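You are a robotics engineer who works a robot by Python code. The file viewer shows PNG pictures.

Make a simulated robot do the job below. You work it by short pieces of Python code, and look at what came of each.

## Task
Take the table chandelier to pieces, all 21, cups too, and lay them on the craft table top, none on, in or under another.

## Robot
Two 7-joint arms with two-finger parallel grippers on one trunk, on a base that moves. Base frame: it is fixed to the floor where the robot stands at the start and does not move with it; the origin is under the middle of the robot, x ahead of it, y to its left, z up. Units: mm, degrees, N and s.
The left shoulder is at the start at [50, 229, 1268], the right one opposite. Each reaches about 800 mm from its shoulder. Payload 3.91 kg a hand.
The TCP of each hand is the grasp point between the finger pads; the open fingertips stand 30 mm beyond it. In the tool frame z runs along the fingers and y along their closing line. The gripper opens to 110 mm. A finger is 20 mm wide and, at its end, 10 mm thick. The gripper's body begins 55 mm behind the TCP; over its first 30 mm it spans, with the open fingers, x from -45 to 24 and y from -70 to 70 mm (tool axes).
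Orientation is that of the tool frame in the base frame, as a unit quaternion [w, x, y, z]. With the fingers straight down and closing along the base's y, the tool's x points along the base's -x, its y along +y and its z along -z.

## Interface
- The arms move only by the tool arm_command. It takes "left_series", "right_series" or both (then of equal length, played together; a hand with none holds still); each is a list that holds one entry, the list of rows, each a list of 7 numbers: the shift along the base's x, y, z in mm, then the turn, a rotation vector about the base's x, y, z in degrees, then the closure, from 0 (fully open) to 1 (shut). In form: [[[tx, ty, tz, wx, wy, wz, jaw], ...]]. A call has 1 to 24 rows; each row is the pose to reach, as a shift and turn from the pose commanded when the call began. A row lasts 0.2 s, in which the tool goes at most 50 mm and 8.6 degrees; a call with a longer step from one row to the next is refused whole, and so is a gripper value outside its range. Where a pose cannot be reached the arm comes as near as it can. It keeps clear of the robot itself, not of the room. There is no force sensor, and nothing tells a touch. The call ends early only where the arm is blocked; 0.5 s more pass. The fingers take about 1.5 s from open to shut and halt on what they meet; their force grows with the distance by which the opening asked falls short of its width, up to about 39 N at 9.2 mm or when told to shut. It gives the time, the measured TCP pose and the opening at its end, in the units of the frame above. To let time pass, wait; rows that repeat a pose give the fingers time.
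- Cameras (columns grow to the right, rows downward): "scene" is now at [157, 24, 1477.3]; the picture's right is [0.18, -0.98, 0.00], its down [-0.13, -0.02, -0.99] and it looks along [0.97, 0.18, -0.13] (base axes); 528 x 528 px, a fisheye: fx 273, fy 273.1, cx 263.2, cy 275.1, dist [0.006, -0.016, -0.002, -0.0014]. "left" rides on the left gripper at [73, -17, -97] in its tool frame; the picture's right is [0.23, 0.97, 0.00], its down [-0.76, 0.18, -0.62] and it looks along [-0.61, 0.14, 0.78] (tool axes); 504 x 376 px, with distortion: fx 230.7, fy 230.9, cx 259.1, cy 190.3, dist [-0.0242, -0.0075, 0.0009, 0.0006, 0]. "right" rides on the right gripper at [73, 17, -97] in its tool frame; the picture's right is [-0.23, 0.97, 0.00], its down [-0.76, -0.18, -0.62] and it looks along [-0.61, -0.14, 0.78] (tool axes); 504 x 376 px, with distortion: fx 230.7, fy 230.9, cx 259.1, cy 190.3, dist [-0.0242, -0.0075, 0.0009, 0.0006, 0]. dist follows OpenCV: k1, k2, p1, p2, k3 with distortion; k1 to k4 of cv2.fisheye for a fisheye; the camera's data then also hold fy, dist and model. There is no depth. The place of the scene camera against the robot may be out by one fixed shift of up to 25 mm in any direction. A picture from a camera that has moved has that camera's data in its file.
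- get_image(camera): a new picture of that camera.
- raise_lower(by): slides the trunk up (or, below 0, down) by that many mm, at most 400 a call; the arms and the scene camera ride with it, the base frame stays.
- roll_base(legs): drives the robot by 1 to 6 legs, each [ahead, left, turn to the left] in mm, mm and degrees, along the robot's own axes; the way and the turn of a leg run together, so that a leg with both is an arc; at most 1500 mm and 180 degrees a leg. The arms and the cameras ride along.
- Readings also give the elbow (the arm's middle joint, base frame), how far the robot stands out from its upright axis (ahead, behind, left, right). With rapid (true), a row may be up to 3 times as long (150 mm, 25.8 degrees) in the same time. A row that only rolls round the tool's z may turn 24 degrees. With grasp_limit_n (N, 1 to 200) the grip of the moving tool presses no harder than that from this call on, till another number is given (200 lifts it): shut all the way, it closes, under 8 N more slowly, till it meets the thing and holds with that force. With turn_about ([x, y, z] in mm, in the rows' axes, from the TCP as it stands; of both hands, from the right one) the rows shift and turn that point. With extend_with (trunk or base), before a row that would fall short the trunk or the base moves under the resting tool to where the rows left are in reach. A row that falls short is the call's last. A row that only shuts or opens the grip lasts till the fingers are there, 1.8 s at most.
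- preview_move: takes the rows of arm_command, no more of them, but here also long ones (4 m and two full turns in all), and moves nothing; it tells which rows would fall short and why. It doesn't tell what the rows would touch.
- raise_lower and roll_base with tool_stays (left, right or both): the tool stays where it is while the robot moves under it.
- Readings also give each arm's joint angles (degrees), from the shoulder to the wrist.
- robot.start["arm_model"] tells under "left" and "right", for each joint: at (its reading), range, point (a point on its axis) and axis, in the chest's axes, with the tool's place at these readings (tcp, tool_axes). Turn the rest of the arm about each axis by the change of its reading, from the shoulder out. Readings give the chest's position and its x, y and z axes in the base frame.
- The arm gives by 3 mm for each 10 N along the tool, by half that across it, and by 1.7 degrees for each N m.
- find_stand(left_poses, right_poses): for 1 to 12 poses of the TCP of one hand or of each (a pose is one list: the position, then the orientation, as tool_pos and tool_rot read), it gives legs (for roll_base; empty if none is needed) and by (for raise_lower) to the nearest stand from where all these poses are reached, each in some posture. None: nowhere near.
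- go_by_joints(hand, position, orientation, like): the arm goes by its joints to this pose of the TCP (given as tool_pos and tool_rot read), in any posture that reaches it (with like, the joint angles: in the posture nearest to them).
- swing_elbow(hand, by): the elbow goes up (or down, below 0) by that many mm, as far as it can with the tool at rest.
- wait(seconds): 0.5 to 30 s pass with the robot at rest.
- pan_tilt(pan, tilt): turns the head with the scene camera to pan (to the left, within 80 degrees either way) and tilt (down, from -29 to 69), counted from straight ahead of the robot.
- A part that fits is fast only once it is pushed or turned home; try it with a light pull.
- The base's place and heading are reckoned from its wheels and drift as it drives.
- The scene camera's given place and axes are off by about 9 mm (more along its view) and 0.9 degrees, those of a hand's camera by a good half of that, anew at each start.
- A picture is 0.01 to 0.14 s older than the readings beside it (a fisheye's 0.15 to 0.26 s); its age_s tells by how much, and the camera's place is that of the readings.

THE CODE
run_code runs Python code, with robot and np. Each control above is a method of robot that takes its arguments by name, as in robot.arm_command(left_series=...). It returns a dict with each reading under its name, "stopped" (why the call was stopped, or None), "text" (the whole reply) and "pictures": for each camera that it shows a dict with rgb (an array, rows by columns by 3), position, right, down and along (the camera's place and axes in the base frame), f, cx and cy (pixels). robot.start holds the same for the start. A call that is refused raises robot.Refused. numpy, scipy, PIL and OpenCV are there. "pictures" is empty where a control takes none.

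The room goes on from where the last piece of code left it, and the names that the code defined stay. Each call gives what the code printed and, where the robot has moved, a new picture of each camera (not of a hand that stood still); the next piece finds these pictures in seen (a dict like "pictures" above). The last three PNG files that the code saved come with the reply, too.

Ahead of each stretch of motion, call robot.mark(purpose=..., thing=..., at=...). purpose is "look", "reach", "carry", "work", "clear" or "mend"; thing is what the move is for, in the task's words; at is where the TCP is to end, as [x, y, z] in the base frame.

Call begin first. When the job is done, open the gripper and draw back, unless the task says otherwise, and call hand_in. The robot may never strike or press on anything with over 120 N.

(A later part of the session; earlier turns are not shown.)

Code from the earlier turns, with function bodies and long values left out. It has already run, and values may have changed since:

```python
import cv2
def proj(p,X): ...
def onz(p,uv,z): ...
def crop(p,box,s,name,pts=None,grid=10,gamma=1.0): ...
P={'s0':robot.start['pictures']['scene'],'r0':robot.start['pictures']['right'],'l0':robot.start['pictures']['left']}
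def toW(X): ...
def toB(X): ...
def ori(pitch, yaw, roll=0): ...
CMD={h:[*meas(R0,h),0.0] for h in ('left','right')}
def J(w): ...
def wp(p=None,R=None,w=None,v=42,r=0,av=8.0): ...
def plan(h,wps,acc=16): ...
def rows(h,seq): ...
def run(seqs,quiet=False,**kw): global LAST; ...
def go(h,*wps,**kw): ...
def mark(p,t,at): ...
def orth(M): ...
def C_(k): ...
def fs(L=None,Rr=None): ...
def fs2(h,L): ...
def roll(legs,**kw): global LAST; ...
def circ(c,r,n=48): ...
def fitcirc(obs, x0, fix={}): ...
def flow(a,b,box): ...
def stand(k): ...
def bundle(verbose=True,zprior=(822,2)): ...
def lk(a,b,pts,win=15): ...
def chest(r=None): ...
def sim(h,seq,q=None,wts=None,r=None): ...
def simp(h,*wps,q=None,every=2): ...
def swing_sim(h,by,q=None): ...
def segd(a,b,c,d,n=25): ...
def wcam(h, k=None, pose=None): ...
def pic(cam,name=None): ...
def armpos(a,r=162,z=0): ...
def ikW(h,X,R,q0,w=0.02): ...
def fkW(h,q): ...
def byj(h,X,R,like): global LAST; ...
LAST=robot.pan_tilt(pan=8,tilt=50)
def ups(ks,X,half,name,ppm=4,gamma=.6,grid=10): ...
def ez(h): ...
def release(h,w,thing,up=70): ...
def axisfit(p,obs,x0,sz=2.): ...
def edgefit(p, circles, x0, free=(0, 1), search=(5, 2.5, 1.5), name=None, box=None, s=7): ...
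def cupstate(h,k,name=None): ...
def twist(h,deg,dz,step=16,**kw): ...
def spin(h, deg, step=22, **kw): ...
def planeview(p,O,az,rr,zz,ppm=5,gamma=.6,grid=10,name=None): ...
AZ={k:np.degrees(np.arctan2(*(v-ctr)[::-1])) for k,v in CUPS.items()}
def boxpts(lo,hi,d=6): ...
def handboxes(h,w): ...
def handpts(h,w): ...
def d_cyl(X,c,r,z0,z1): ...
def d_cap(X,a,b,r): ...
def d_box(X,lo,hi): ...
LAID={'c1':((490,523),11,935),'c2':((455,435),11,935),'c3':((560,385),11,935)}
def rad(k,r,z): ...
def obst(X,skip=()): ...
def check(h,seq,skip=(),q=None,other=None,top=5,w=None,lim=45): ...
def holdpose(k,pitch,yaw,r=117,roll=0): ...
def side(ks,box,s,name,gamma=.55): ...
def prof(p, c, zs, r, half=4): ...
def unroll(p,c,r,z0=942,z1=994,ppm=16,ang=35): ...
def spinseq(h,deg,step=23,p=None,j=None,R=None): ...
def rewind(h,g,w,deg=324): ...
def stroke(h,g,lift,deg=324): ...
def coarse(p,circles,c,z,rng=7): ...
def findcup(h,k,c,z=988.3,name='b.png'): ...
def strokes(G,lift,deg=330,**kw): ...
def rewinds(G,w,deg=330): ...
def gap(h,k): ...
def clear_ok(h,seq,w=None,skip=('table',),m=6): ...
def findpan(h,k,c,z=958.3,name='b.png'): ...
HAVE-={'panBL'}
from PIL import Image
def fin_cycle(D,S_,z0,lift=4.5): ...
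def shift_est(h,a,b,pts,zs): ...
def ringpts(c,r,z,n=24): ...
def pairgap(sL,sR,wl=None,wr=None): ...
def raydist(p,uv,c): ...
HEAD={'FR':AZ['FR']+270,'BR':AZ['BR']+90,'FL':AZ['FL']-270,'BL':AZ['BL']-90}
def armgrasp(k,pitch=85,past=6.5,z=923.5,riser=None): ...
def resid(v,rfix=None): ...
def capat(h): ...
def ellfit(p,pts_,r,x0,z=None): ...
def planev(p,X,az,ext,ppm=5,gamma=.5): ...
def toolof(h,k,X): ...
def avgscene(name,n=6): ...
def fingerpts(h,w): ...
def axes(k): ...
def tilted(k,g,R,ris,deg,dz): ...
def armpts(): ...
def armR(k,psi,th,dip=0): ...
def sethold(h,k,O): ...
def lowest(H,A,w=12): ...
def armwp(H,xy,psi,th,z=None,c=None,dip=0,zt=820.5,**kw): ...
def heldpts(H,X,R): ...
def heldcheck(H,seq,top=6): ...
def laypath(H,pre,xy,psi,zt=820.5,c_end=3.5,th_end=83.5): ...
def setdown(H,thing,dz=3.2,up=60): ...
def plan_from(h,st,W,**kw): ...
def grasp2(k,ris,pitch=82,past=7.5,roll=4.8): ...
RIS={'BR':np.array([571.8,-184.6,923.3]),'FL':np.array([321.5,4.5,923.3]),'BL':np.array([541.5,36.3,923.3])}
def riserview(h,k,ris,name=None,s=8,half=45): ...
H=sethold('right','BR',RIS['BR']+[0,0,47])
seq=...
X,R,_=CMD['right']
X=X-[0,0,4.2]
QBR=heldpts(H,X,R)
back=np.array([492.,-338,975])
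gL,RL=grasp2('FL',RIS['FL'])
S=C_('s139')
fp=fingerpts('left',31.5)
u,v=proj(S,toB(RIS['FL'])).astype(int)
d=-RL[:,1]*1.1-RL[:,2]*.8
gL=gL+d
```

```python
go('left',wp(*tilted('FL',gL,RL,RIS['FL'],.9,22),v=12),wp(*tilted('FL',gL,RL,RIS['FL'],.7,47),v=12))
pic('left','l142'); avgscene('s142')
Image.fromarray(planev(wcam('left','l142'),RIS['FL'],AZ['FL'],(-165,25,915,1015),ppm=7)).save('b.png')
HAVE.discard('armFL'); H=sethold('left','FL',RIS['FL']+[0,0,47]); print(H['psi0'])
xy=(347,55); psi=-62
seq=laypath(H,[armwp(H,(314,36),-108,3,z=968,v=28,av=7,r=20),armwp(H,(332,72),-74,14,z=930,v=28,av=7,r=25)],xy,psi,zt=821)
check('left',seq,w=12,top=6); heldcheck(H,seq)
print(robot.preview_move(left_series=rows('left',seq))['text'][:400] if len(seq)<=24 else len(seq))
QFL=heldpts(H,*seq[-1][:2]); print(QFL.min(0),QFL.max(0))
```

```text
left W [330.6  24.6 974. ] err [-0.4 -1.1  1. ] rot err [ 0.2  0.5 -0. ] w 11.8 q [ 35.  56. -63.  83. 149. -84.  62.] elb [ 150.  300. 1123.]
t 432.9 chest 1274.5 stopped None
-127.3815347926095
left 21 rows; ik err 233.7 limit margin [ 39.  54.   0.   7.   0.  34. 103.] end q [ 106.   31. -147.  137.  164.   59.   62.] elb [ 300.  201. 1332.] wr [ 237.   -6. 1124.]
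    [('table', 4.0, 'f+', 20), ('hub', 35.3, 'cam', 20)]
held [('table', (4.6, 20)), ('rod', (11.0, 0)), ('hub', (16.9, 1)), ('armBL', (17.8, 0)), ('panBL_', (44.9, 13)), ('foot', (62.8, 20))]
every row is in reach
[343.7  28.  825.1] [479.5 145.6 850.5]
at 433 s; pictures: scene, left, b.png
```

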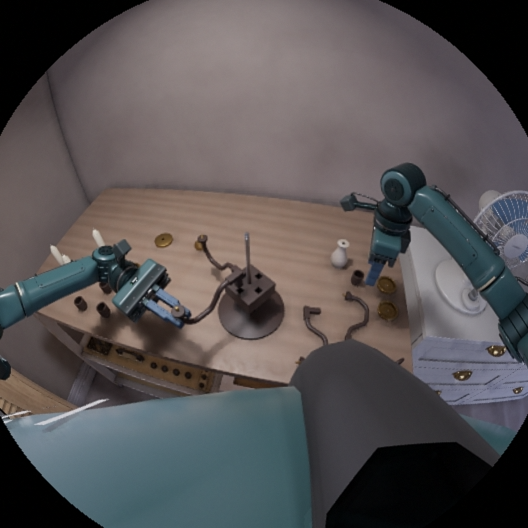

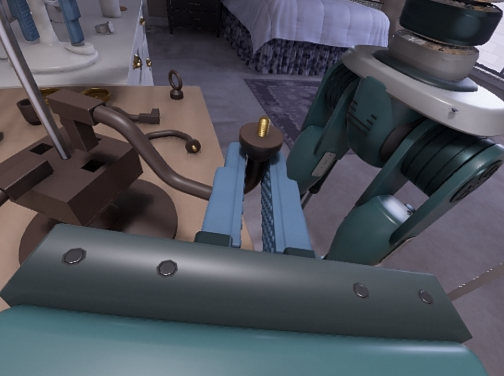

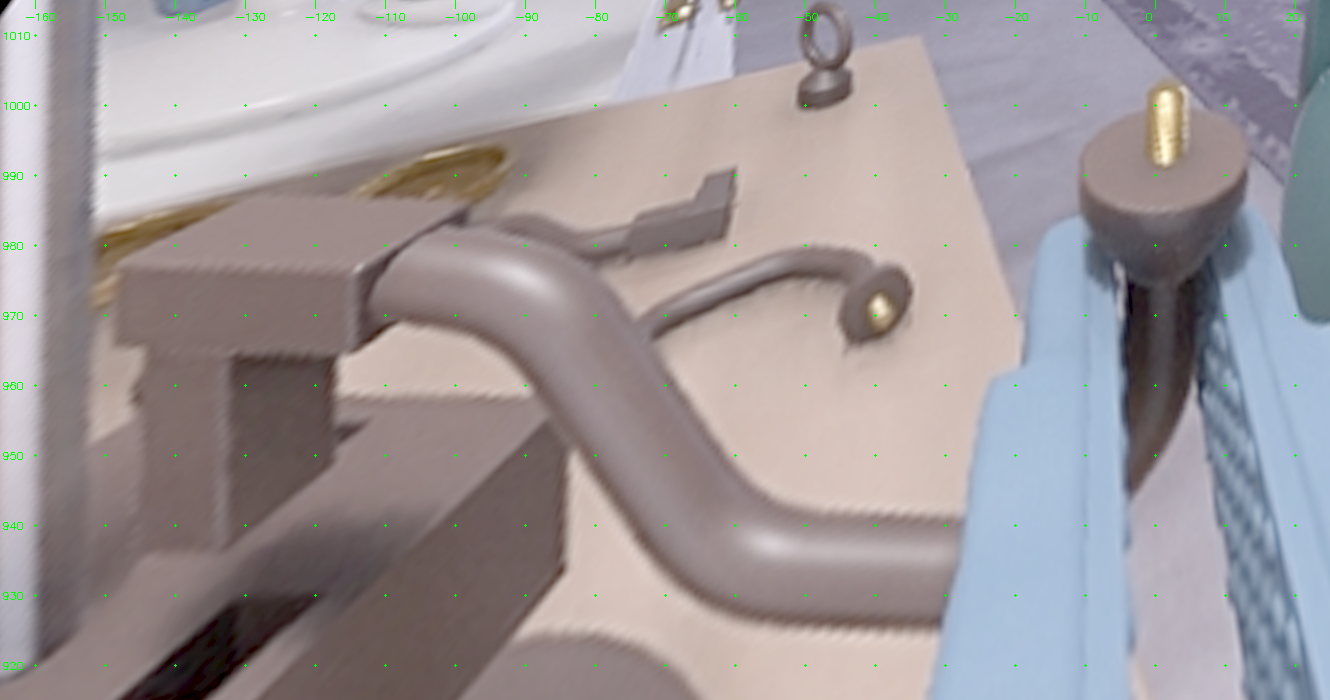

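```python
xy=(338,62); psi=-93
seq=laypath(H,[armwp(H,(316,40),-112,4,z=968,v=26,av=6.5,r=20),armwp(H,(332,78),-99,17,z=925,v=26,av=6.5,r=22)],xy,psi,zt=821)
qe=check('left',seq,w=12,top=6); heldcheck(H,seq)
print(np.array([a[0] for a in sim('left',seq)]).round()[::2])
print(robot.preview_move(left_series=rows('left',seq))['text'][:400] if len(seq)<=24 else len(seq))
QFL=heldpts(H,*seq[-1][:2]); print(QFL.min(0),QFL.max(0))
```

```text
left 17 rows; ik err 0.0 limit margin [86. 72. 64. 24.  8. 34. 19.] end q [ 41.  60. -83. 120.  35. -66. 153.] elb [ 148.  312. 1146.] wr [ 282.   64. 1041.]
    [('table', 4.0, 'f+', 16)]
held [('table', (4.6, 16)), ('rod', (12.7, 0)), ('hub', (16.4, 1)), ('armBL', (18.9, 0)), ('foot', (51.9, 16)), ('panBL_', (102.1, 14))]
[[ 33.  59. -62.  85. 150. -81.  60.]
 [ 25.  68. -59.  92. 155. -69.  56.]
 [ 21.  73. -59.  95. 155. -58.  53.]
 [ 20.  75. -61.  98. 150. -44.  55.]
 [ 25.  75. -68. 104. 131. -30.  70.]
 [ 37.  75. -80. 111.  93. -26. 106.]
 [ 39.  71. -81. 116.  60. -37. 136.]
 [ 40.  65. -81. 119.  43. -53. 149.]
 [ 41.  60. -83. 120.  35. -66. 153.]]
every row is in reach
[325.1  31.5 825.1] [480.9  95.3 850.5]
at 433 s; pictures: scene
```

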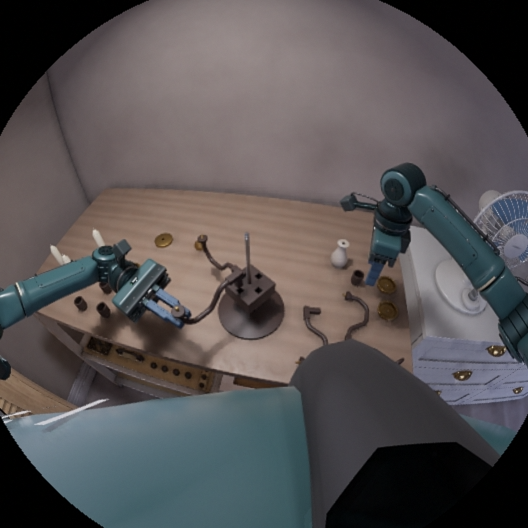

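```python
xy=(342,68); psi=-97
seq=laypath(H,[armwp(H,(317,40),-114,4,z=968,v=26,av=6.5,r=20),armwp(H,(337,84),-103,17,z=925,v=26,av=6.5,r=22)],xy,psi,zt=821)
qe=check('left',seq,w=12,top=6); heldcheck(H,seq)
mark('carry','near left arm of the chandelier',seq[-1][0]-[0,0,4])
run({'left':seq})
pic('left','l143')
assert LAST['left_width']>6
X,R,_=CMD['left']; X=X-[0,0,3.2]
run({'left':[[X,R,1.0]]},quiet=True); print('touch',ez('left'))
pic('left','l144'); avgscene('s144')
side(['l142','l143','l144'],(0,60,300,260),1.6,'a.png',gamma=.5)
```

```text
left 17 rows; ik err 0.1 limit margin [89. 73. 66. 25. 10. 34. 25.] end q [ 40.  61. -81. 119.  37. -64. 147.] elb [ 143.  315. 1149.] wr [ 287.   74. 1041.]
    [('table', 4.0, 'f+', 16)]
held [('table', (4.6, 16)), ('rod', (13.1, 0)), ('hub', (16.2, 1)), ('armBL', (19.2, 0)), ('foot', (49.6, 16)), ('panBL_', (98.3, 14))]
left W [335.4  68.9 858.7] err [-0.8  0.   0.7] rot err [-0.3 -0.   0.4] w 11.7 q [ 40.  62. -81. 120.  37. -64. 148.] elb [ 139.  319. 1146.]
t 436.7 chest 1270.6 stopped None
touch 1.938197926295743
at 437 s; pictures: scene, left, a.png
```

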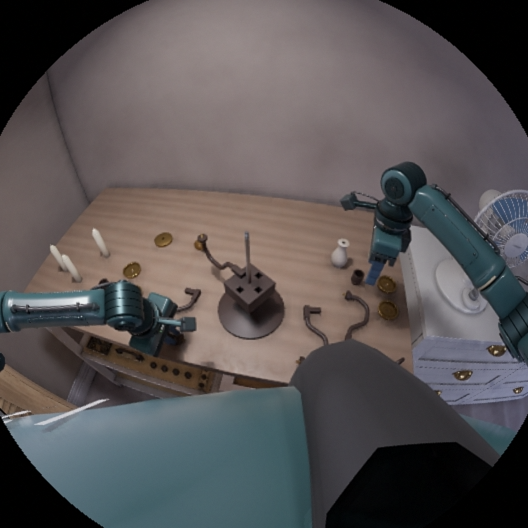

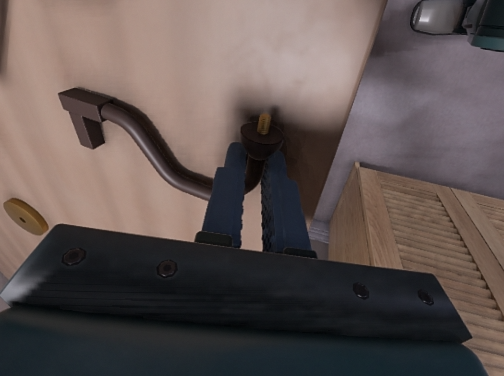

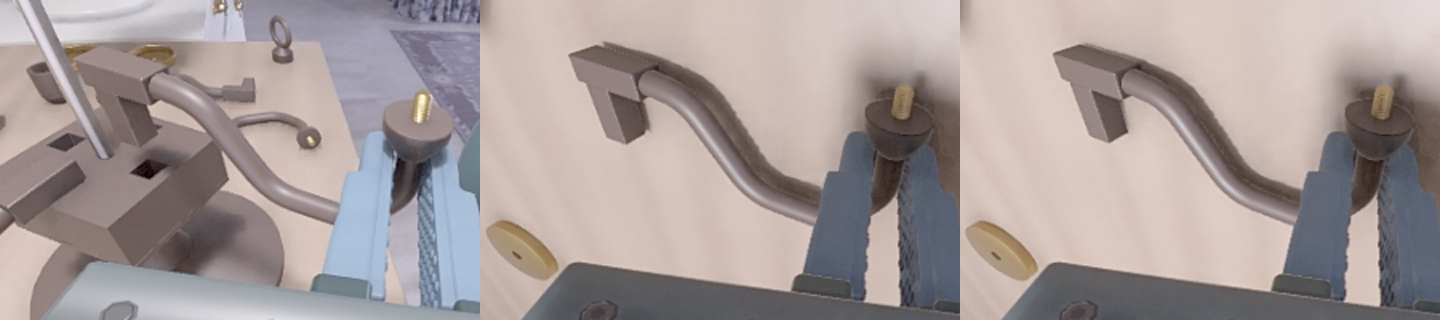

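```python
QFL=heldpts(H,X,R); back=X-R[:,2]*55
mark('clear','near left arm of the chandelier',back)
run({'left':[[X+[0,0,.8],R,J(24)]]},quiet=True)
go('left',wp(back,v=25,w=36))
for i in range(0,len(QFL),3): LAID[f"aFL_{i}"]=((float(QFL[i,0]),float(QFL[i,1])),7,845 if i>=len(QFL)-34 else 836)
pic('left','l145'); avgscene('s145')
for hd in (-36.4,-26):
    HEAD['BL']=hd; gL,RL=grasp2('BL',RIS['BL'])
    sL=plan('left',[wp([400,95,950],ori(35,hd-14,180),r=40),wp(gL-RL[:,2]*75+[0,0,4],RL,r=15),wp(gL-RL[:,2]*45,RL,w=36,v=30)])
    s2=plan_from('left',sL[-1],[wp(gL,RL,v=20),wp(*tilted('BL',gL,RL,RIS['BL'],.7,47),v=20)])
    sav=CMD['left']; CMD['left']=s2[-1]; H=sethold('left','BL',RIS['BL']+[0,0,47])
    s3=laypath(H,[armwp(H,(553,80),-28,3,z=968,v=26,av=6.5,r=20),armwp(H,(548,126),-12,16,z=925,v=26,av=6.5,r=22)],(564,126),-8,zt=821)
    CMD['left']=sav
    o=sim('left',sL+s2+s3); print(hd,len(sL),len(s2),len(s3))
    for (X_,R_,j),(q,pp_,e) in list(zip(sL+s2+s3,o))[::3]: print(X_.round(),q.round(),pp_[3].round(),round(e,1))
    check('left',sL+s2+s3,skip=('armBL',),w=30); HAVE.discard('armBL'); heldcheck(H,s3); HAVE.add('armBL')
```

```text
left W [321.5  71.9 908.6] err [-0.4  1.5  0.8] rot err [-0.5  0.3  0.3] w 35.8 q [ 43.  67. -78. 129.  42. -69. 148.] elb [ 131.  329. 1171.]
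t 439.0 chest 1270.6 stopped None
-36.4 16 5 17
[327.  72. 911.] [ 43.  67. -77. 128.  44. -67. 149.] [ 130.  333. 1173.] 0.0
[357.  82. 927.] [ 42.  72. -71. 123.  59. -55. 156.] [ 116.  343. 1190.] 0.0
[388.  90. 941.] [ 41.  74. -68. 117.  72. -42. 162.] [ 106.  347. 1199.] 0.0
[419.  94. 946.] [ 35.  76. -67. 111.  86. -19. 156.] [  94.  350. 1199.] 0.0
[449.  95. 943.] [ -1.  60. -27. 102. 134. -14.  97.] [  49.  317. 1106.] 0.0
[488.  77. 933.] [ -0.  41. -18.  91. 136. -22.  85.] [  53.  252. 1032.] 0.0
[524.  50. 937.] [  9.  39. -26.  87. 133. -19.  88.] [  91.  241. 1030.] 0.0
[527.  62. 973.] [ 12.  47. -31.  94. 133. -11.  97.] [  96.  273. 1060.] 0.0
[531. 112. 952.] [ 25.  59. -54.  97. 143.  12. 105.] [ 117.  312. 1120.] 0.0
[529. 131. 908.] [ 58.  61. -97.  96. 164.  27. 104.] [ 176.  314. 1178.] 5.1
[540. 130. 880.] [ 100.   36. -147.   91.  164.   22.  139.] [ 291.  226. 1301.] 121.2
[552. 128. 870.] [ 115.   22. -147.   94.  164.    4.  161.] [ 305.  158. 1381.] 288.8
[563. 126. 860.] [ 103.   17. -147.   67.  155.  -34.  172.] [ 330.  134. 1319.] 190.3
left 38 rows; ik err 288.8 limit margin [55. 40.  0. 16.  0. 48.  0.] end q [  92.   17. -147.   51.  149.  -45.  172.] elb [ 334.  133. 1264.] wr [ 572.   79. 1088.]
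    [('table', 7.3, 'f+', 37), ('aFL_72', 33.9, 'f+', 0), ('aFL_75', 34.8, 'f+', 0), ('aFL_78', 35.6, 'f+', 0), ('aFL_69', 35.8, 'f+', 0)]
held [('table', (4.0, 16)), ('hub', (17.6, 0)), ('rod', (20.2, 0)), ('foot', (26.5, 10)), ('ball_', (27.5, 16)), ('aFL_54', (28.6, 14))]
-26 17 5 17
[326.  72. 910.] [ 42.  67. -77. 128.  43. -68. 150.] [ 130.  332. 1172.] 0.1
[353.  80. 925.] [ 41.  71. -72. 125.  53. -57. 161.] [ 116.  341. 1187.] 0.0
[380.  88. 938.] [ 35.  74. -62. 121.  60. -47. 172.] [ 102.  346. 1190.] 0.0
[406.  90. 946.] [ -3.  58. -16. 118.  58. -50. 172.] [  45.  313. 1099.] 0.0
[434.  86. 945.] [-11.  50. -12. 113.  59. -23. 165.] [  14.  289. 1069.] 0.0
[468.  73. 938.] [ -0.  52. -33. 102.  70.   9. 160.] [  51.  291. 1070.] 0.0
[514.  50. 928.] [ 10.  45. -39.  93.  68.   7. 160.] [  91.  264. 1049.] 0.1
[522.  46. 974.] [  4.  36. -20. 100.  64. -10. 157.] [  71.  231. 1019.] 0.0
[531.  96. 963.] [  0.  22.  -2. 101.  41. -26. 165.] [ 55. 167. 982.] 0.0
[528. 125. 925.] [  2.   7.   7. 100.  16. -41. 172.] [ 65.  92. 964.] 0.0
[535. 126. 885.] [ 11.   1.  10.  93.   2. -59. 172.] [110.  61. 970.] 0.0
[548. 124. 873.] [ 23.   0.   9.  81.  -6. -77. 172.] [172.  58. 992.] 0.0
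[560. 123. 863.] [ 37.   0.   8.  60. -13. -88. 172.] [ 237.   57. 1035.] 0.0
left 39 rows; ik err 0.2 limit margin [55. 22. 70. 16. 93. 26.  0.] end q [ 46.  -1.  10.  44. -18. -89. 172.] elb [ 270.   54. 1068.] wr [ 568.   87. 1045.]
    [('table', 2.9, 'f+', 38), ('aFL_72', 33.5, 'f+', 0), ('aFL_75', 34.5, 'f+', 0), ('aFL_78', 35.3, 'f+', 0), ('aFL_69', 35.4, 'f+', 0)]
held [('table', (4.0, 16)), ('hub', (17.6, 0)), ('rod', (20.2, 0)), ('foot', (26.5, 10)), ('ball_', (27.5, 16)), ('aFL_54', (28.6, 14))]
at 439 s; pictures: scene, left
```

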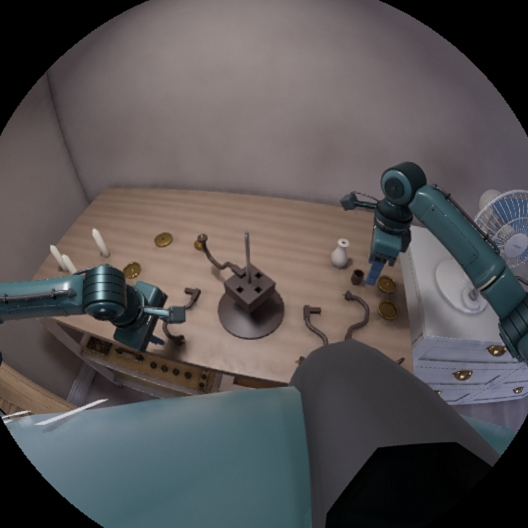

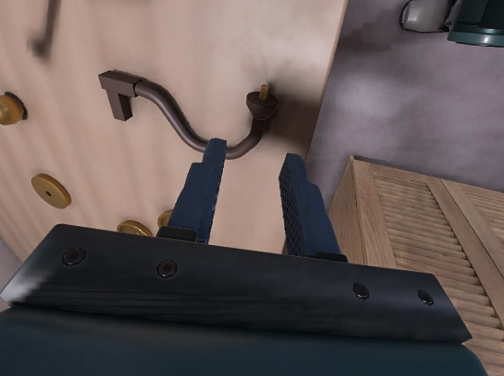

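```python
def grasp0(k,ris,pitch=77,past=7.8,roll=4.8):
    R=ori(pitch,HEAD[k],0); g=np.array(ris,float)-R[:,2]*(30-past); return tilted(k,g,R,np.array(ris,float),roll,0)
for hd in (-36.4,-30):
    HEAD['BL']=hd; gL,RL=grasp0('BL',RIS['BL'])
    sL=plan('left',[wp([385,100,975],ori(10,25),r=40),wp([445,100,965],ori(50,hd+6),r=30),wp(gL-RL[:,2]*45,RL,w=36,v=30)])
    s2=plan_from('left',sL[-1],[wp(gL,RL,v=20),wp(*tilted('BL',gL,RL,RIS['BL'],.7,47),v=20)])
    sav=CMD['left']; CMD['left']=s2[-1]; H=sethold('left','BL',RIS['BL']+[0,0,47])
    s3=laypath(H,[armwp(H,(553,80),-26,4,z=968,v=26,av=6.5,r=20),armwp(H,(545,124),-9,18,z=925,v=26,av=6.5,r=22)],(560,123),-5,zt=821)
    CMD['left']=sav
    o=sim('left',sL+s2+s3); print(hd,len(sL),len(s2),len(s3))
    for (X_,R_,j),(q,pp_,e) in list(zip(sL+s2+s3,o))[::2]: print(X_.round(),q.round(),pp_[3].round(),round(e,1))
    check('left',sL+s2+s3,skip=('armBL',),w=30,top=8); HAVE.discard('armBL'); heldcheck(H,s3); HAVE.add('armBL')
```

```text
-36.4 20 5 17
[327.  73. 913.] [ 44.  67. -78. 128.  44. -70. 143.] [ 136.  330. 1172.] 0.0
[344.  81. 932.] [ 50.  66. -78. 126.  51. -73. 124.] [ 146.  330. 1182.] 0.0
[362.  89. 951.] [ 55.  65. -78. 124.  57. -77. 105.] [ 158.  327. 1190.] 0.0
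[381.  96. 964.] [ 60.  63. -79. 120.  61. -81.  87.] [ 172.  322. 1195.] 0.1
[396.  99. 970.] [ 60.  66. -80. 122.  55. -74.  76.] [ 162.  329. 1201.] 0.0
[410. 100. 971.] [ 58.  70. -81. 124.  47. -62.  66.] [ 141.  339. 1208.] 0.0
[424. 100. 968.] [ 55.  74. -82. 123.  40. -46.  57.] [ 124.  345. 1212.] 0.0
[437.  98. 965.] [ 53.  75. -84. 119.  34. -29.  47.] [ 114.  349. 1214.] 0.0
[457.  93. 957.] [ 43.  73. -77. 111.  19. -10.  52.] [ 111.  345. 1194.] 0.0
[483.  80. 942.] [ 16.  61. -48.  98.   4.   6.  55.] [  93.  317. 1117.] 0.0
[502.  67. 935.] [ 17.  55. -47.  92.   2.  11.  53.] [ 104.  298. 1092.] 0.0
[524.  49. 939.] [ 24.  52. -51.  89.   1.   9.  55.] [ 127.  289. 1089.] 0.0
[524.  50. 975.] [ 27.  57. -54.  95.   3.   6.  59.] [ 130.  303. 1112.] 0.0
[531.  81. 974.] [ 24.  58. -49.  97.   4.  -3.  59.] [ 119.  307. 1112.] 0.0
[530. 107. 957.] [ 23.  58. -48. 100.   6. -16.  61.] [ 115.  310. 1114.] 0.0
[527. 124. 932.] [ 24.  57. -50. 100.  10. -29.  62.] [ 121.  306. 1111.] 0.0
[528. 126. 893.] [ 32.  54. -57.  95.  23. -38.  55.] [ 147.  294. 1110.] 0.0
[537. 125. 881.] [ 41.  50. -63.  88.  41. -47.  43.] [ 181.  282. 1118.] 0.0
[546. 125. 873.] [ 48.  45. -65.  77.  54. -58.  32.] [ 214.  259. 1122.] 0.0
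[554. 124. 867.] [ 54.  37. -66.  63.  62. -70.  23.] [ 250.  224. 1125.] 0.0
[561. 123. 860.] [ 60.  26. -67.  41.  67. -79.  13.] [ 287.  171. 1133.] 0.0
left 42 rows; ik err 0.1 limit margin [80. 44. 61. 16. 96. 34. 29.] end q [ 62.  21. -68.  32.  68. -80.   9.] elb [ 298.  149. 1138.] wr [ 584.  123. 1047.]
    [('table', 6.2, 'f-', 41), ('aFL_12', 12.0, 'cam', 21), ('aFL_15', 12.9, 'cam', 21), ('aFL_9', 13.3, 'cam', 21), ('aFL_18', 14.0, 'cam', 21), ('aFL_21', 17.6, 'cam', 20), ('aFL_24', 20.5, 'cam', 20), ('aFL_27', 26.7, 'cam', 20)]
held [('table', (4.0, 16)), ('hub', (17.7, 0)), ('rod', (19.5, 0)), ('foot', (24.1, 10)), ('aFL_54', (27.7, 14)), ('aFL_45', (28.7, 10))]
-30 20 5 17
[326.  72. 913.] [ 44.  67. -78. 129.  44. -70. 143.] [ 136.  330. 1172.] 0.0
[343.  80. 931.] [ 50.  66. -78. 126.  51. -73. 125.] [ 146.  330. 1182.] 0.1
[361.  89. 949.] [ 55.  65. -78. 124.  57. -77. 107.] [ 157.  327. 1190.] 0.1
[379.  95. 963.] [ 59.  64. -79. 121.  60. -81.  89.] [ 170.  323. 1195.] 0.1
[394.  98. 969.] [ 60.  65. -80. 122.  56. -76.  78.] [ 165.  327. 1200.] 0.0
[409. 100. 971.] [ 58.  69. -81. 124.  46. -65.  70.] [ 146.  336. 1205.] 0.0
[423. 100. 968.] [ 55.  72. -82. 123.  36. -50.  63.] [ 129.  343. 1209.] 0.0
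[437.  98. 965.] [ 52.  74. -84. 121.  26. -34.  58.] [ 117.  347. 1209.] 0.0
[457.  90. 957.] [ 40.  72. -76. 114.   2. -18.  71.] [ 111.  343. 1188.] 0.1
[480.  75. 943.] [ 10.  58. -41. 103. -32.  -3.  88.] [  79.  309. 1100.] 0.0
[499.  62. 935.] [  8.  49. -35.  97. -36.   3.  86.] [  81.  282. 1065.] 0.0
[523.  47. 939.] [ 16.  48. -42.  94. -35.   1.  88.] [ 109.  277. 1067.] 0.0
[523.  48. 976.] [ 23.  55. -49. 100. -31.  -4.  91.] [ 120.  299. 1100.] 0.0
[530.  79. 974.] [ 27.  58. -55. 101. -26. -14.  92.] [ 125.  309. 1119.] 0.0
[530. 105. 957.] [ 35.  61. -65. 103. -13. -27.  88.] [ 136.  315. 1138.] 0.0
[527. 122. 933.] [ 39.  59. -70. 102.  -1. -39.  83.] [ 149.  310. 1138.] 0.0
[528. 124. 893.] [ 44.  55. -75.  96.  15. -45.  73.] [ 175.  295. 1135.] 0.0
[537. 123. 881.] [ 52.  50. -79.  89.  36. -50.  58.] [ 205.  280. 1144.] 0.0
[546. 122. 873.] [ 58.  44. -81.  78.  52. -58.  45.] [ 235.  257. 1148.] 0.0
[554. 121. 866.] [ 61.  36. -81.  63.  64. -68.  33.] [ 266.  221. 1148.] 0.0
[561. 121. 859.] [ 64.  25. -81.  42.  71. -77.  20.] [ 297.  167. 1148.] 0.0
left 42 rows; ik err 0.1 limit margin [70. 44. 63. 15. 92. 34. 29.] end q [ 65.  21. -81.  33.  72. -79.  16.] elb [ 305.  144. 1149.] wr [ 584.  100. 1045.]
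    [('table', 3.5, 'f-', 41), ('aFL_12', 12.3, 'cam', 21), ('aFL_9', 12.6, 'cam', 21), ('aFL_15', 13.8, 'cam', 21), ('aFL_18', 14.0, 'cam', 21), ('aFL_21', 18.5, 'cam', 20), ('aFL_24', 21.3, 'cam', 21), ('aFL_27', 24.6, 'cam', 20)]
held [('table', (4.0, 16)), ('hub', (17.7, 0)), ('rod', (19.5, 0)), ('foot', (24.1, 10)), ('aFL_54', (27.7, 14)), ('aFL_45', (28.7, 10))]
at 439 s; pictures: none, as the robot has not moved
```

```python
HEAD['BL']=-31; gL,RL=grasp0('BL',RIS['BL'],pitch=76)
sL=plan('left',[wp([385,100,975],ori(10,25),r=40),wp([445,100,968],ori(50,-25),r=30),wp(gL-RL[:,2]*40,RL,w=36,v=30)])
check('left',sL,top=4); clear_ok('left',sL,m=10)
t=robot.preview_move(left_series=rows('left',sL))['text']; print(t[:300])
if t.startswith('every row'):
    mark('reach','far left arm of the chandelier',gL)
    run({'left':sL})
    pic('left','l146'); avgscene('s146'); pic('right','r146')
    riserview('left','l146',RIS['BL'],'a.png',s=10,half=40)
    crop(P['s146'],(110,200,260,350),6,'b.png',gamma=.6)
```

```text
left 20 rows; ik err 0.1 limit margin [ 74.  72.  63.  15. 104.  34.  29.] end q [  8.  53. -36.  98. -27.   3.  79.] elb [  78.  293. 1078.] wr [335. 166. 986.]
    [('aFL_21', 22.4, 'cam', 19), ('aFL_18', 23.5, 'cam', 19), ('aFL_24', 23.7, 'cam', 19), ('aFL_15', 24.5, 'cam', 19)]
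every row is in reach
left W [488.1  68.3 941. ] err [-2.4 -0.1  2.2] rot err [-0.3  0.5  0.2] w 35.8 q [  8.  53. -37.  99. -27.   3.  80.] elb [  79.  296. 1078.]
t 443.4 chest 1269.8 stopped None
at 443 s; pictures: scene, left, a.png, b.png
```

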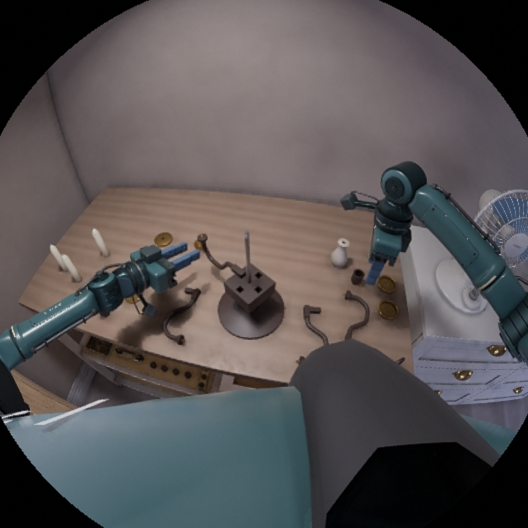

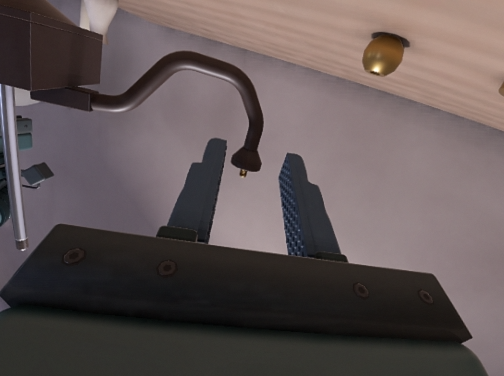

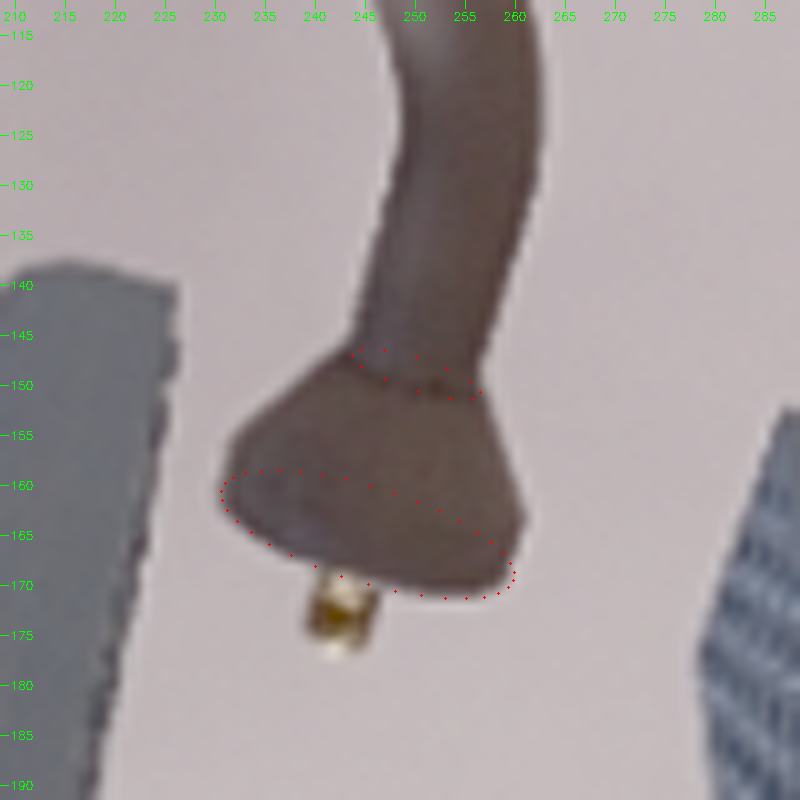

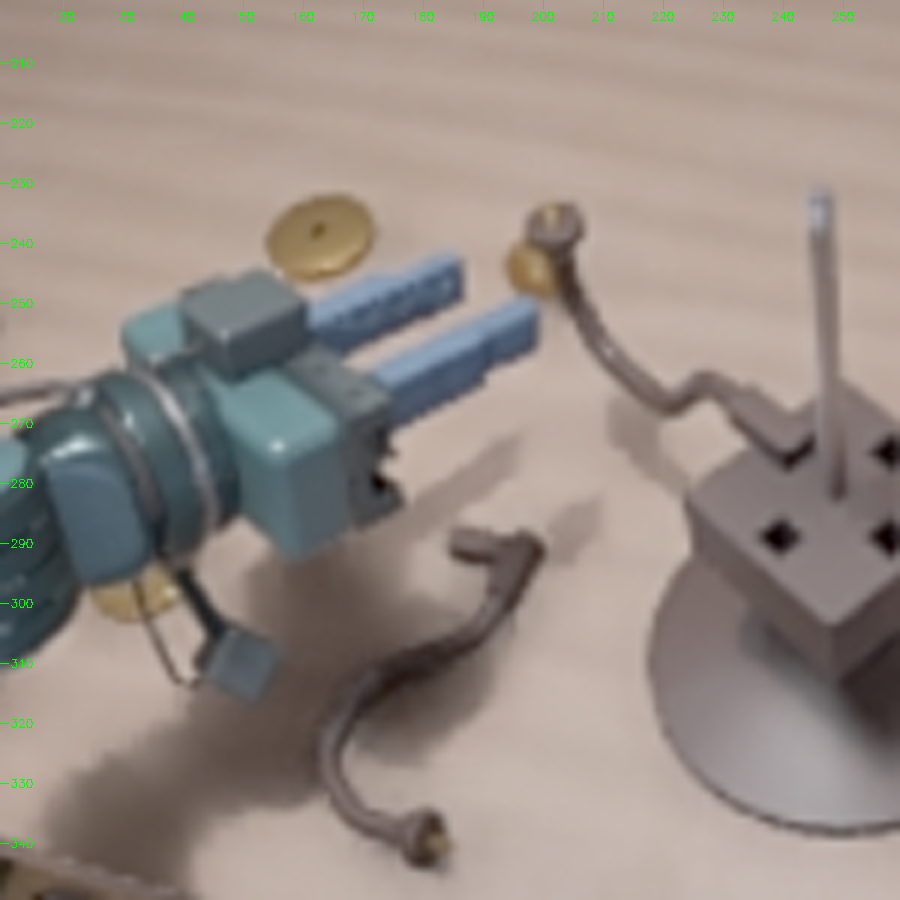

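```python
RIS['BL']=RIS['BL']+[0,0,-.4]; gL,RL=grasp0('BL',RIS['BL'],pitch=76)
s=plan('left',[wp(gL,RL,v=20,w=28)]); clear_ok('left',s,m=3)
go('left',wp(gL,RL,v=20,w=28))
pic('left','l147'); avgscene('s147')
riserview('left','l147',RIS['BL'],'a.png',s=9,half=45)
S=C_('s147'); fp=fingerpts('left',31.5); u,v=proj(S,toB(RIS['BL'])).astype(int)
crop(P['s147'],(u-26,v-22,u+18,v+22),20,'b.png',pts=np.vstack([proj(S,toB(fp)),proj(S,ringpts(RIS['BL'][:2],11.75,946.2,16))]),gamma=.6,grid=5)
f=lambda k,b,s: cv2.resize((255*(P[k]['rgb'][b[1]:b[3],b[0]:b[2]]/255.)**.45).astype(np.uint8),None,fx=s,fy=s,interpolation=cv2.INTER_CUBIC)
Image.fromarray(np.hstack([f('l142',(20,120,140,250),4),f('l140',(10,40,130,170),4),f('l146',(0,0,120,130),4)])).save('c.png')
```

```text
left W [523.1  45.6 929.5] err [-0.2 -2.2  1.1] rot err [-0.4  0.4 -0.1] w 28.0 q [ 18.  48. -44.  92. -27.   2.  80.] elb [ 112.  277. 1068.]
t 444.3 chest 1269.8 stopped None
at 444 s; pictures: scene, left, a.png, b.png, c.png
```

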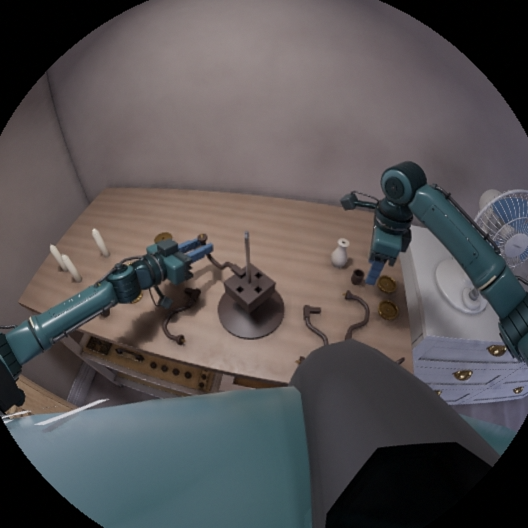

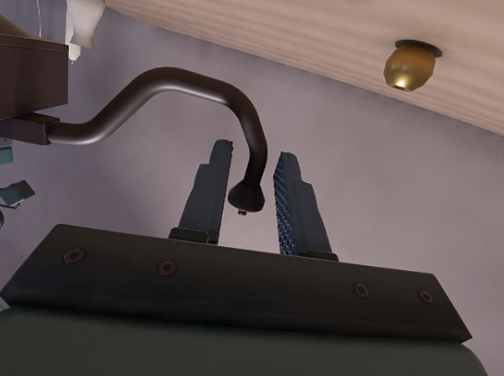

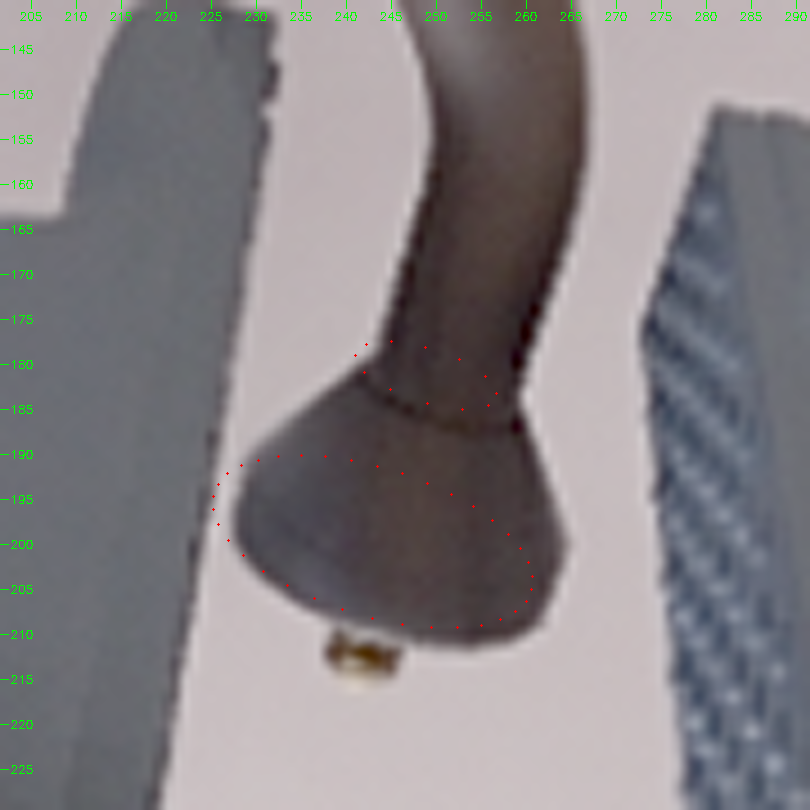

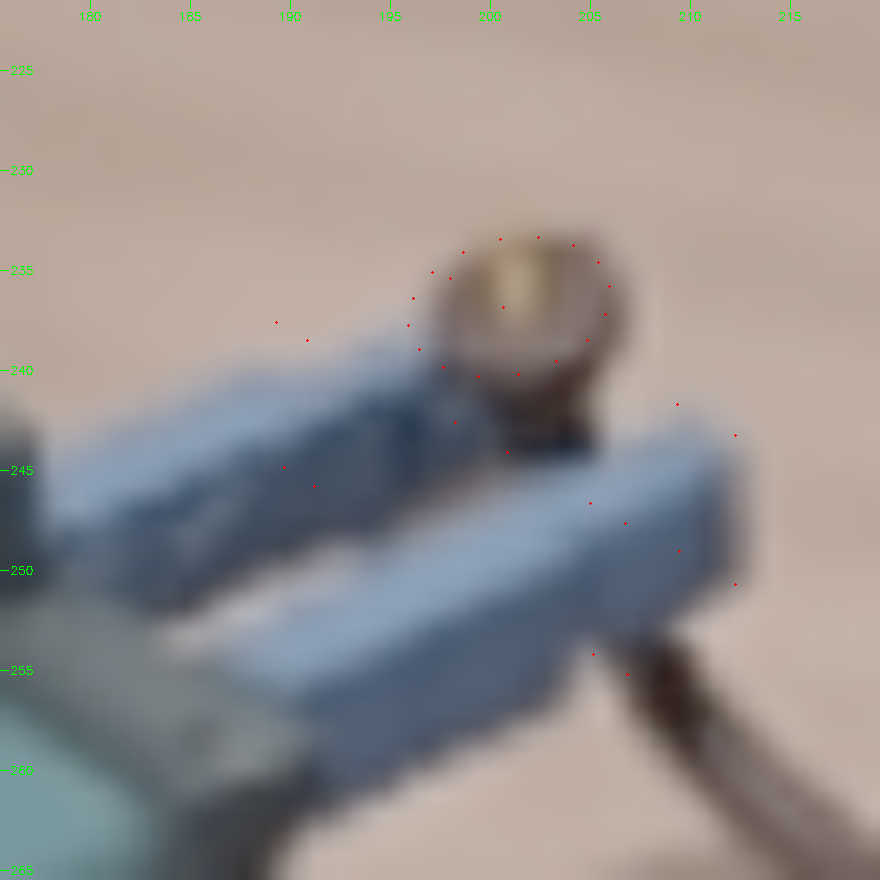

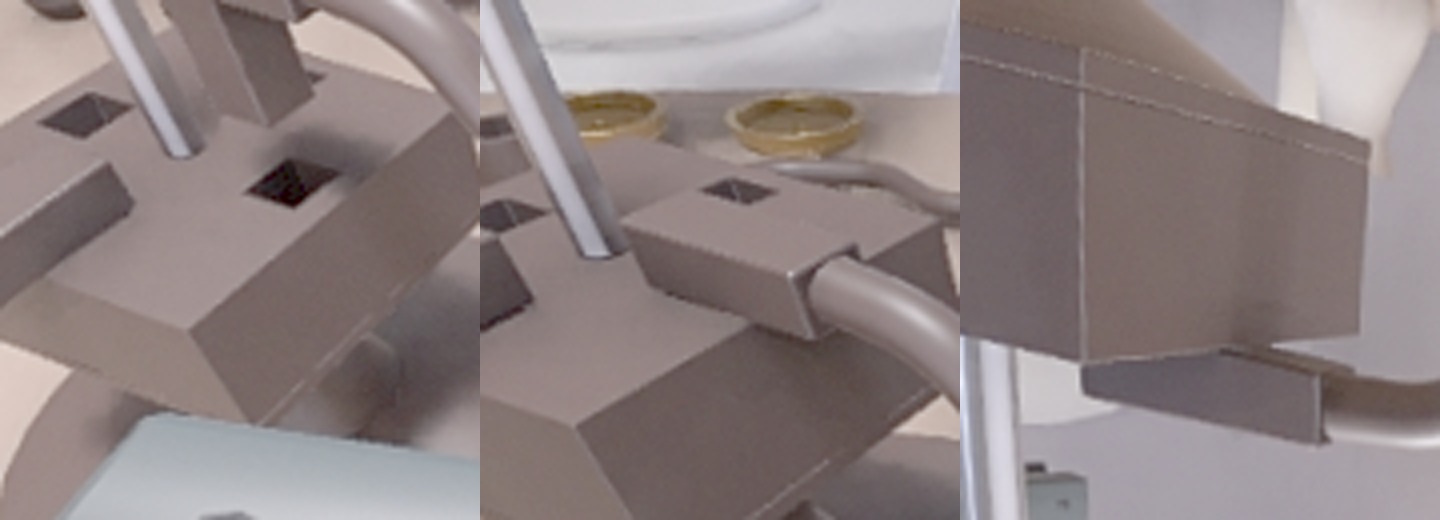

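```python
d=RL[:,1]*1.1+RL[:,2]*.7+np.array([0,0,.6]); RIS['BL']=RIS['BL']+d; gL=gL+d
run({'left':[[gL,RL,1.0]]})
pic('left','l148')
if 6<LAST['left_width']<14:
    mark('carry','far left arm of the chandelier',[562,121,855])
    go('left',wp(*tilted('BL',gL,RL,RIS['BL'],.7,12),v=8))
pic('left','l149')
side(['l148','l149'],(0,20,300,220),2.4,'a.png',gamma=.5)
```

```text
left W [523.3  45.9 929.7] err [-1.2 -2.4  0.9] rot err [-0.4  0.4 -0.1] w 12.2 q [ 18.  48. -44.  91. -27.   2.  80.] elb [ 115.  273. 1068.]
t 445.1 chest 1269.8 stopped None
left W [524.1  46.4 940.1] err [-0.4 -2.  -0.7] rot err [ 0.2  0.2 -0.1] w 12.1 q [ 20.  50. -46.  93. -25.   1.  81.] elb [ 114.  283. 1078.]
t 446.1 chest 1269.7 stopped None
at 446 s; pictures: scene, left, a.png
```

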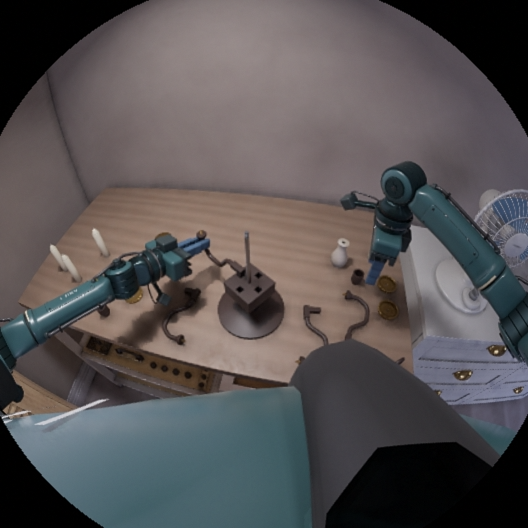

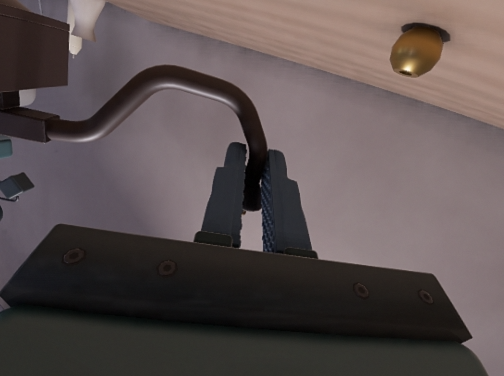

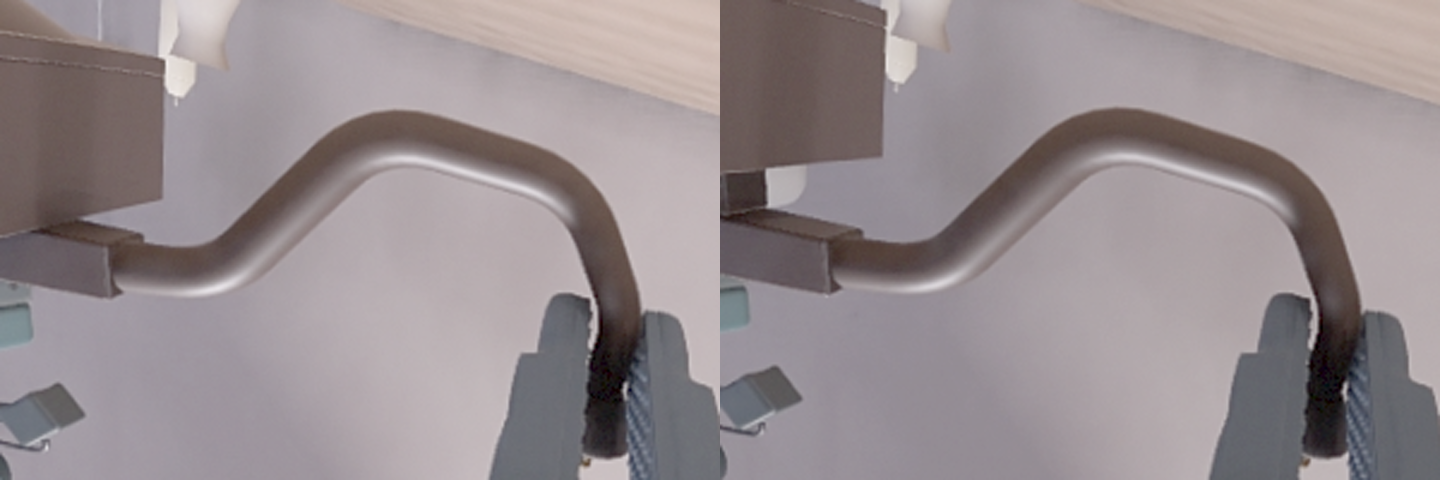

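```python
go('left',wp(*tilted('BL',gL,RL,RIS['BL'],.7,47),v=12))
pic('left','l150'); avgscene('s150')
HAVE.discard('armBL'); H=sethold('left','BL',RIS['BL']+[0,0,47]); print(H['psi0'])
print('ball',toW(onz(wcam('left','l147'),np.array([410.,66]),834.5)).round(1), toW(onz(wcam('left','l105'),np.array([177.,104]),834.5)).round(1))
seq=laypath(H,[armwp(H,(553,80),-26,4,z=968,v=26,av=6.5,r=20),armwp(H,(545,126),-9,19,z=925,v=26,av=6.5,r=22)],(560,126),-5,zt=821)
check('left',seq,w=12,top=6); heldcheck(H,seq)
print(robot.preview_move(left_series=rows('left',seq))['text'][:400] if len(seq)<=24 else len(seq))
```

```text
left W [523.7  46.6 976.4] err [-0.8 -1.8  0.6] rot err [0.  0.3 0.1] w 12.1 q [ 26.  56. -52. 100. -21.  -4.  83.] elb [ 125.  302. 1111.]
t 447.7 chest 1269.8 stopped None
-36.37781212396135
ball [625.9  91.9 834.5] [623.2  88.8 834.5]
left 17 rows; ik err 0.1 limit margin [92. 43. 68. 28. 91. 36. 87.] end q [ 65.  20. -79.  30.  73. -79.  13.] elb [ 307.  139. 1148.] wr [ 588.  106. 1045.]
    [('table', 4.6, 'f-', 16), ('ball_', 39.2, 'f-m', 16), ('aFL_18', 41.0, 'cam', 7), ('aFL_15', 41.1, 'cam', 7), ('aFL_12', 41.3, 'cam', 7), ('aFL_21', 41.6, 'cam', 7)]
held [('table', (4.0, 16)), ('hub', (17.7, 0)), ('rod', (20.3, 0)), ('foot', (26.3, 10)), ('aFL_54', (27.5, 14)), ('aFL_45', (29.9, 11))]
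every row is in reach
at 448 s; pictures: scene, left
```

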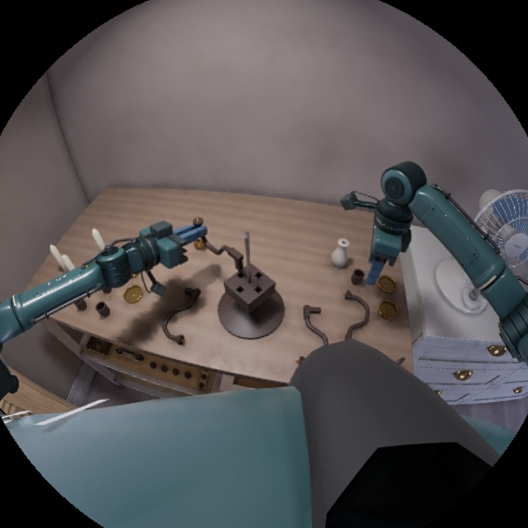

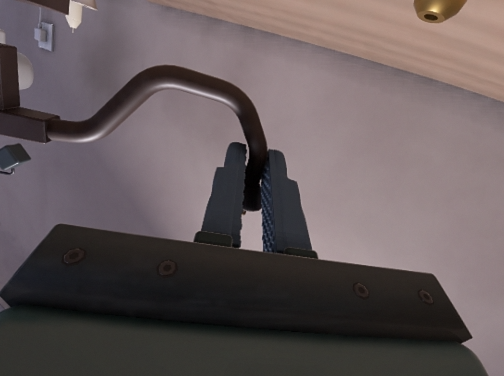

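```python
mark('carry','far left arm of the chandelier',seq[-1][0]-[0,0,4])
run({'left':seq})
pic('left','l151')
assert LAST['left_width']>6
X,R,_=CMD['left']; X=X-[0,0,3.4]
run({'left':[[X,R,1.0]]},quiet=True); print('touch',ez('left'))
pic('left','l152'); avgscene('s152')
side(['l150','l151','l152'],(0,40,300,240),1.6,'a.png',gamma=.5)
```

```text
left W [561.5 123.7 859.1] err [-1.2 -0.3  1.5] rot err [0.1 0.  0.1] w 12.1 q [ 65.  19. -80.  29.  73. -79.  13.] elb [ 308.  133. 1151.]
t 451.6 chest 1273.2 stopped None
touch 1.131790202060074
at 452 s; pictures: scene, left, a.png
```

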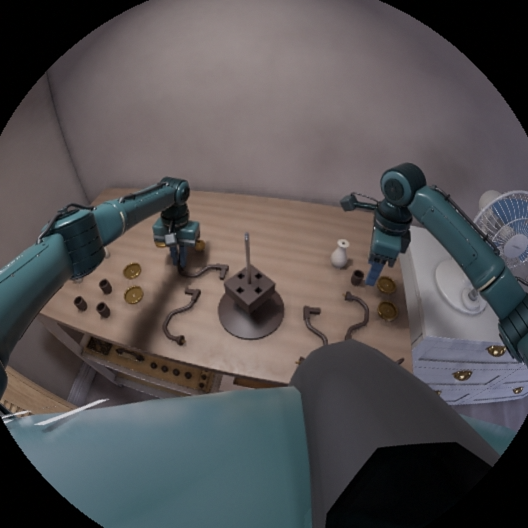

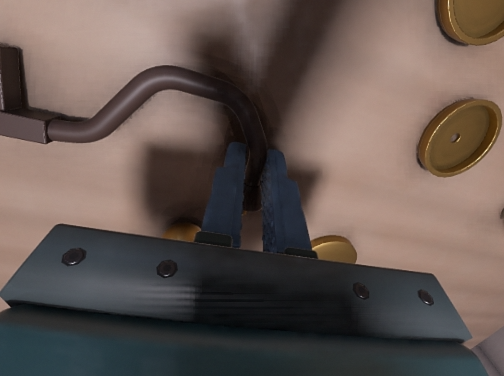

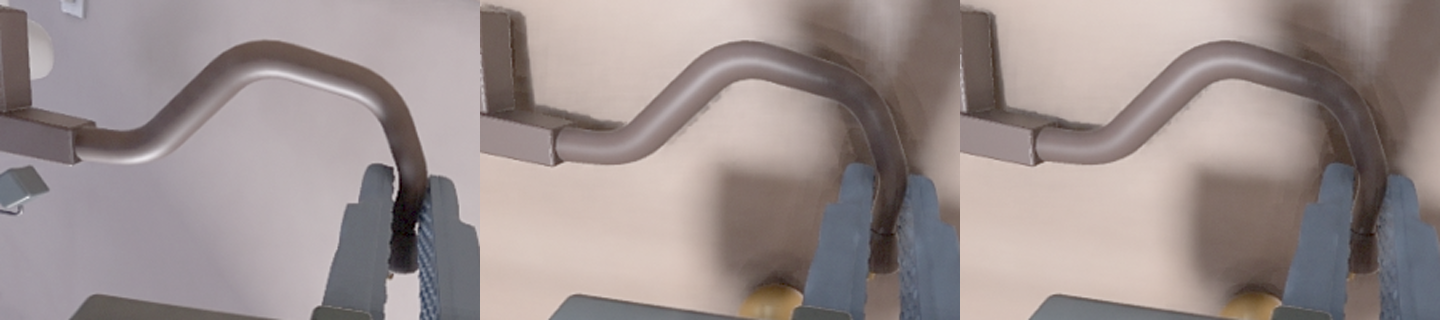

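```python
QBL=heldpts(H,X,R); back=np.array([470.,150,1030])
mark('clear','far left arm of the chandelier',back)
run({'left':[[X-[0,0,.5],R,J(26)]]},quiet=True)
for i in range(0,len(QBL),3): LAID[f"aBL_{i}"]=((float(QBL[i,0]),float(QBL[i,1])),7,845 if i>=len(QBL)-34 else 836)
s=plan('left',[wp(X+[-2,0,55],v=25,r=25),wp(back,ori(5,-5),w=60)])
check('left',s,skip=('table',))
run({'left':s})
pic('left','l153'); pic('right','r153'); avgscene('s153')
crop(P['s153'],(15,175,435,395),3.4,'a.png',gamma=.7,grid=0)
```

```text
left 8 rows; ik err 0.2 limit margin [101.  44.  67.  31.  87.  28. 141.] end q [ 69.  60. -72.  97.  77. -87.  31.] elb [ 199.  311. 1218.] wr [ 454.  151. 1219.]
    [('aBL_84', 1.9, 'f-', 0), ('aBL_33', 3.2, 'f-', 0), ('aBL_60', 3.8, 'f-', 0), ('aBL_27', 4.6, 'f-', 0), ('aBL_30', 5.1, 'f-', 0)]
left W [ 466.7  147.8 1029.4] err [-3.3 -2.2 -0.6] rot err [-0.2  0.1  0.4] w 59.7 q [ 70.  60. -73.  98.  77. -86.  32.] elb [ 199.  311. 1219.]
t 454.8 chest 1273.3 stopped None
at 455 s; pictures: scene, left, a.png
```

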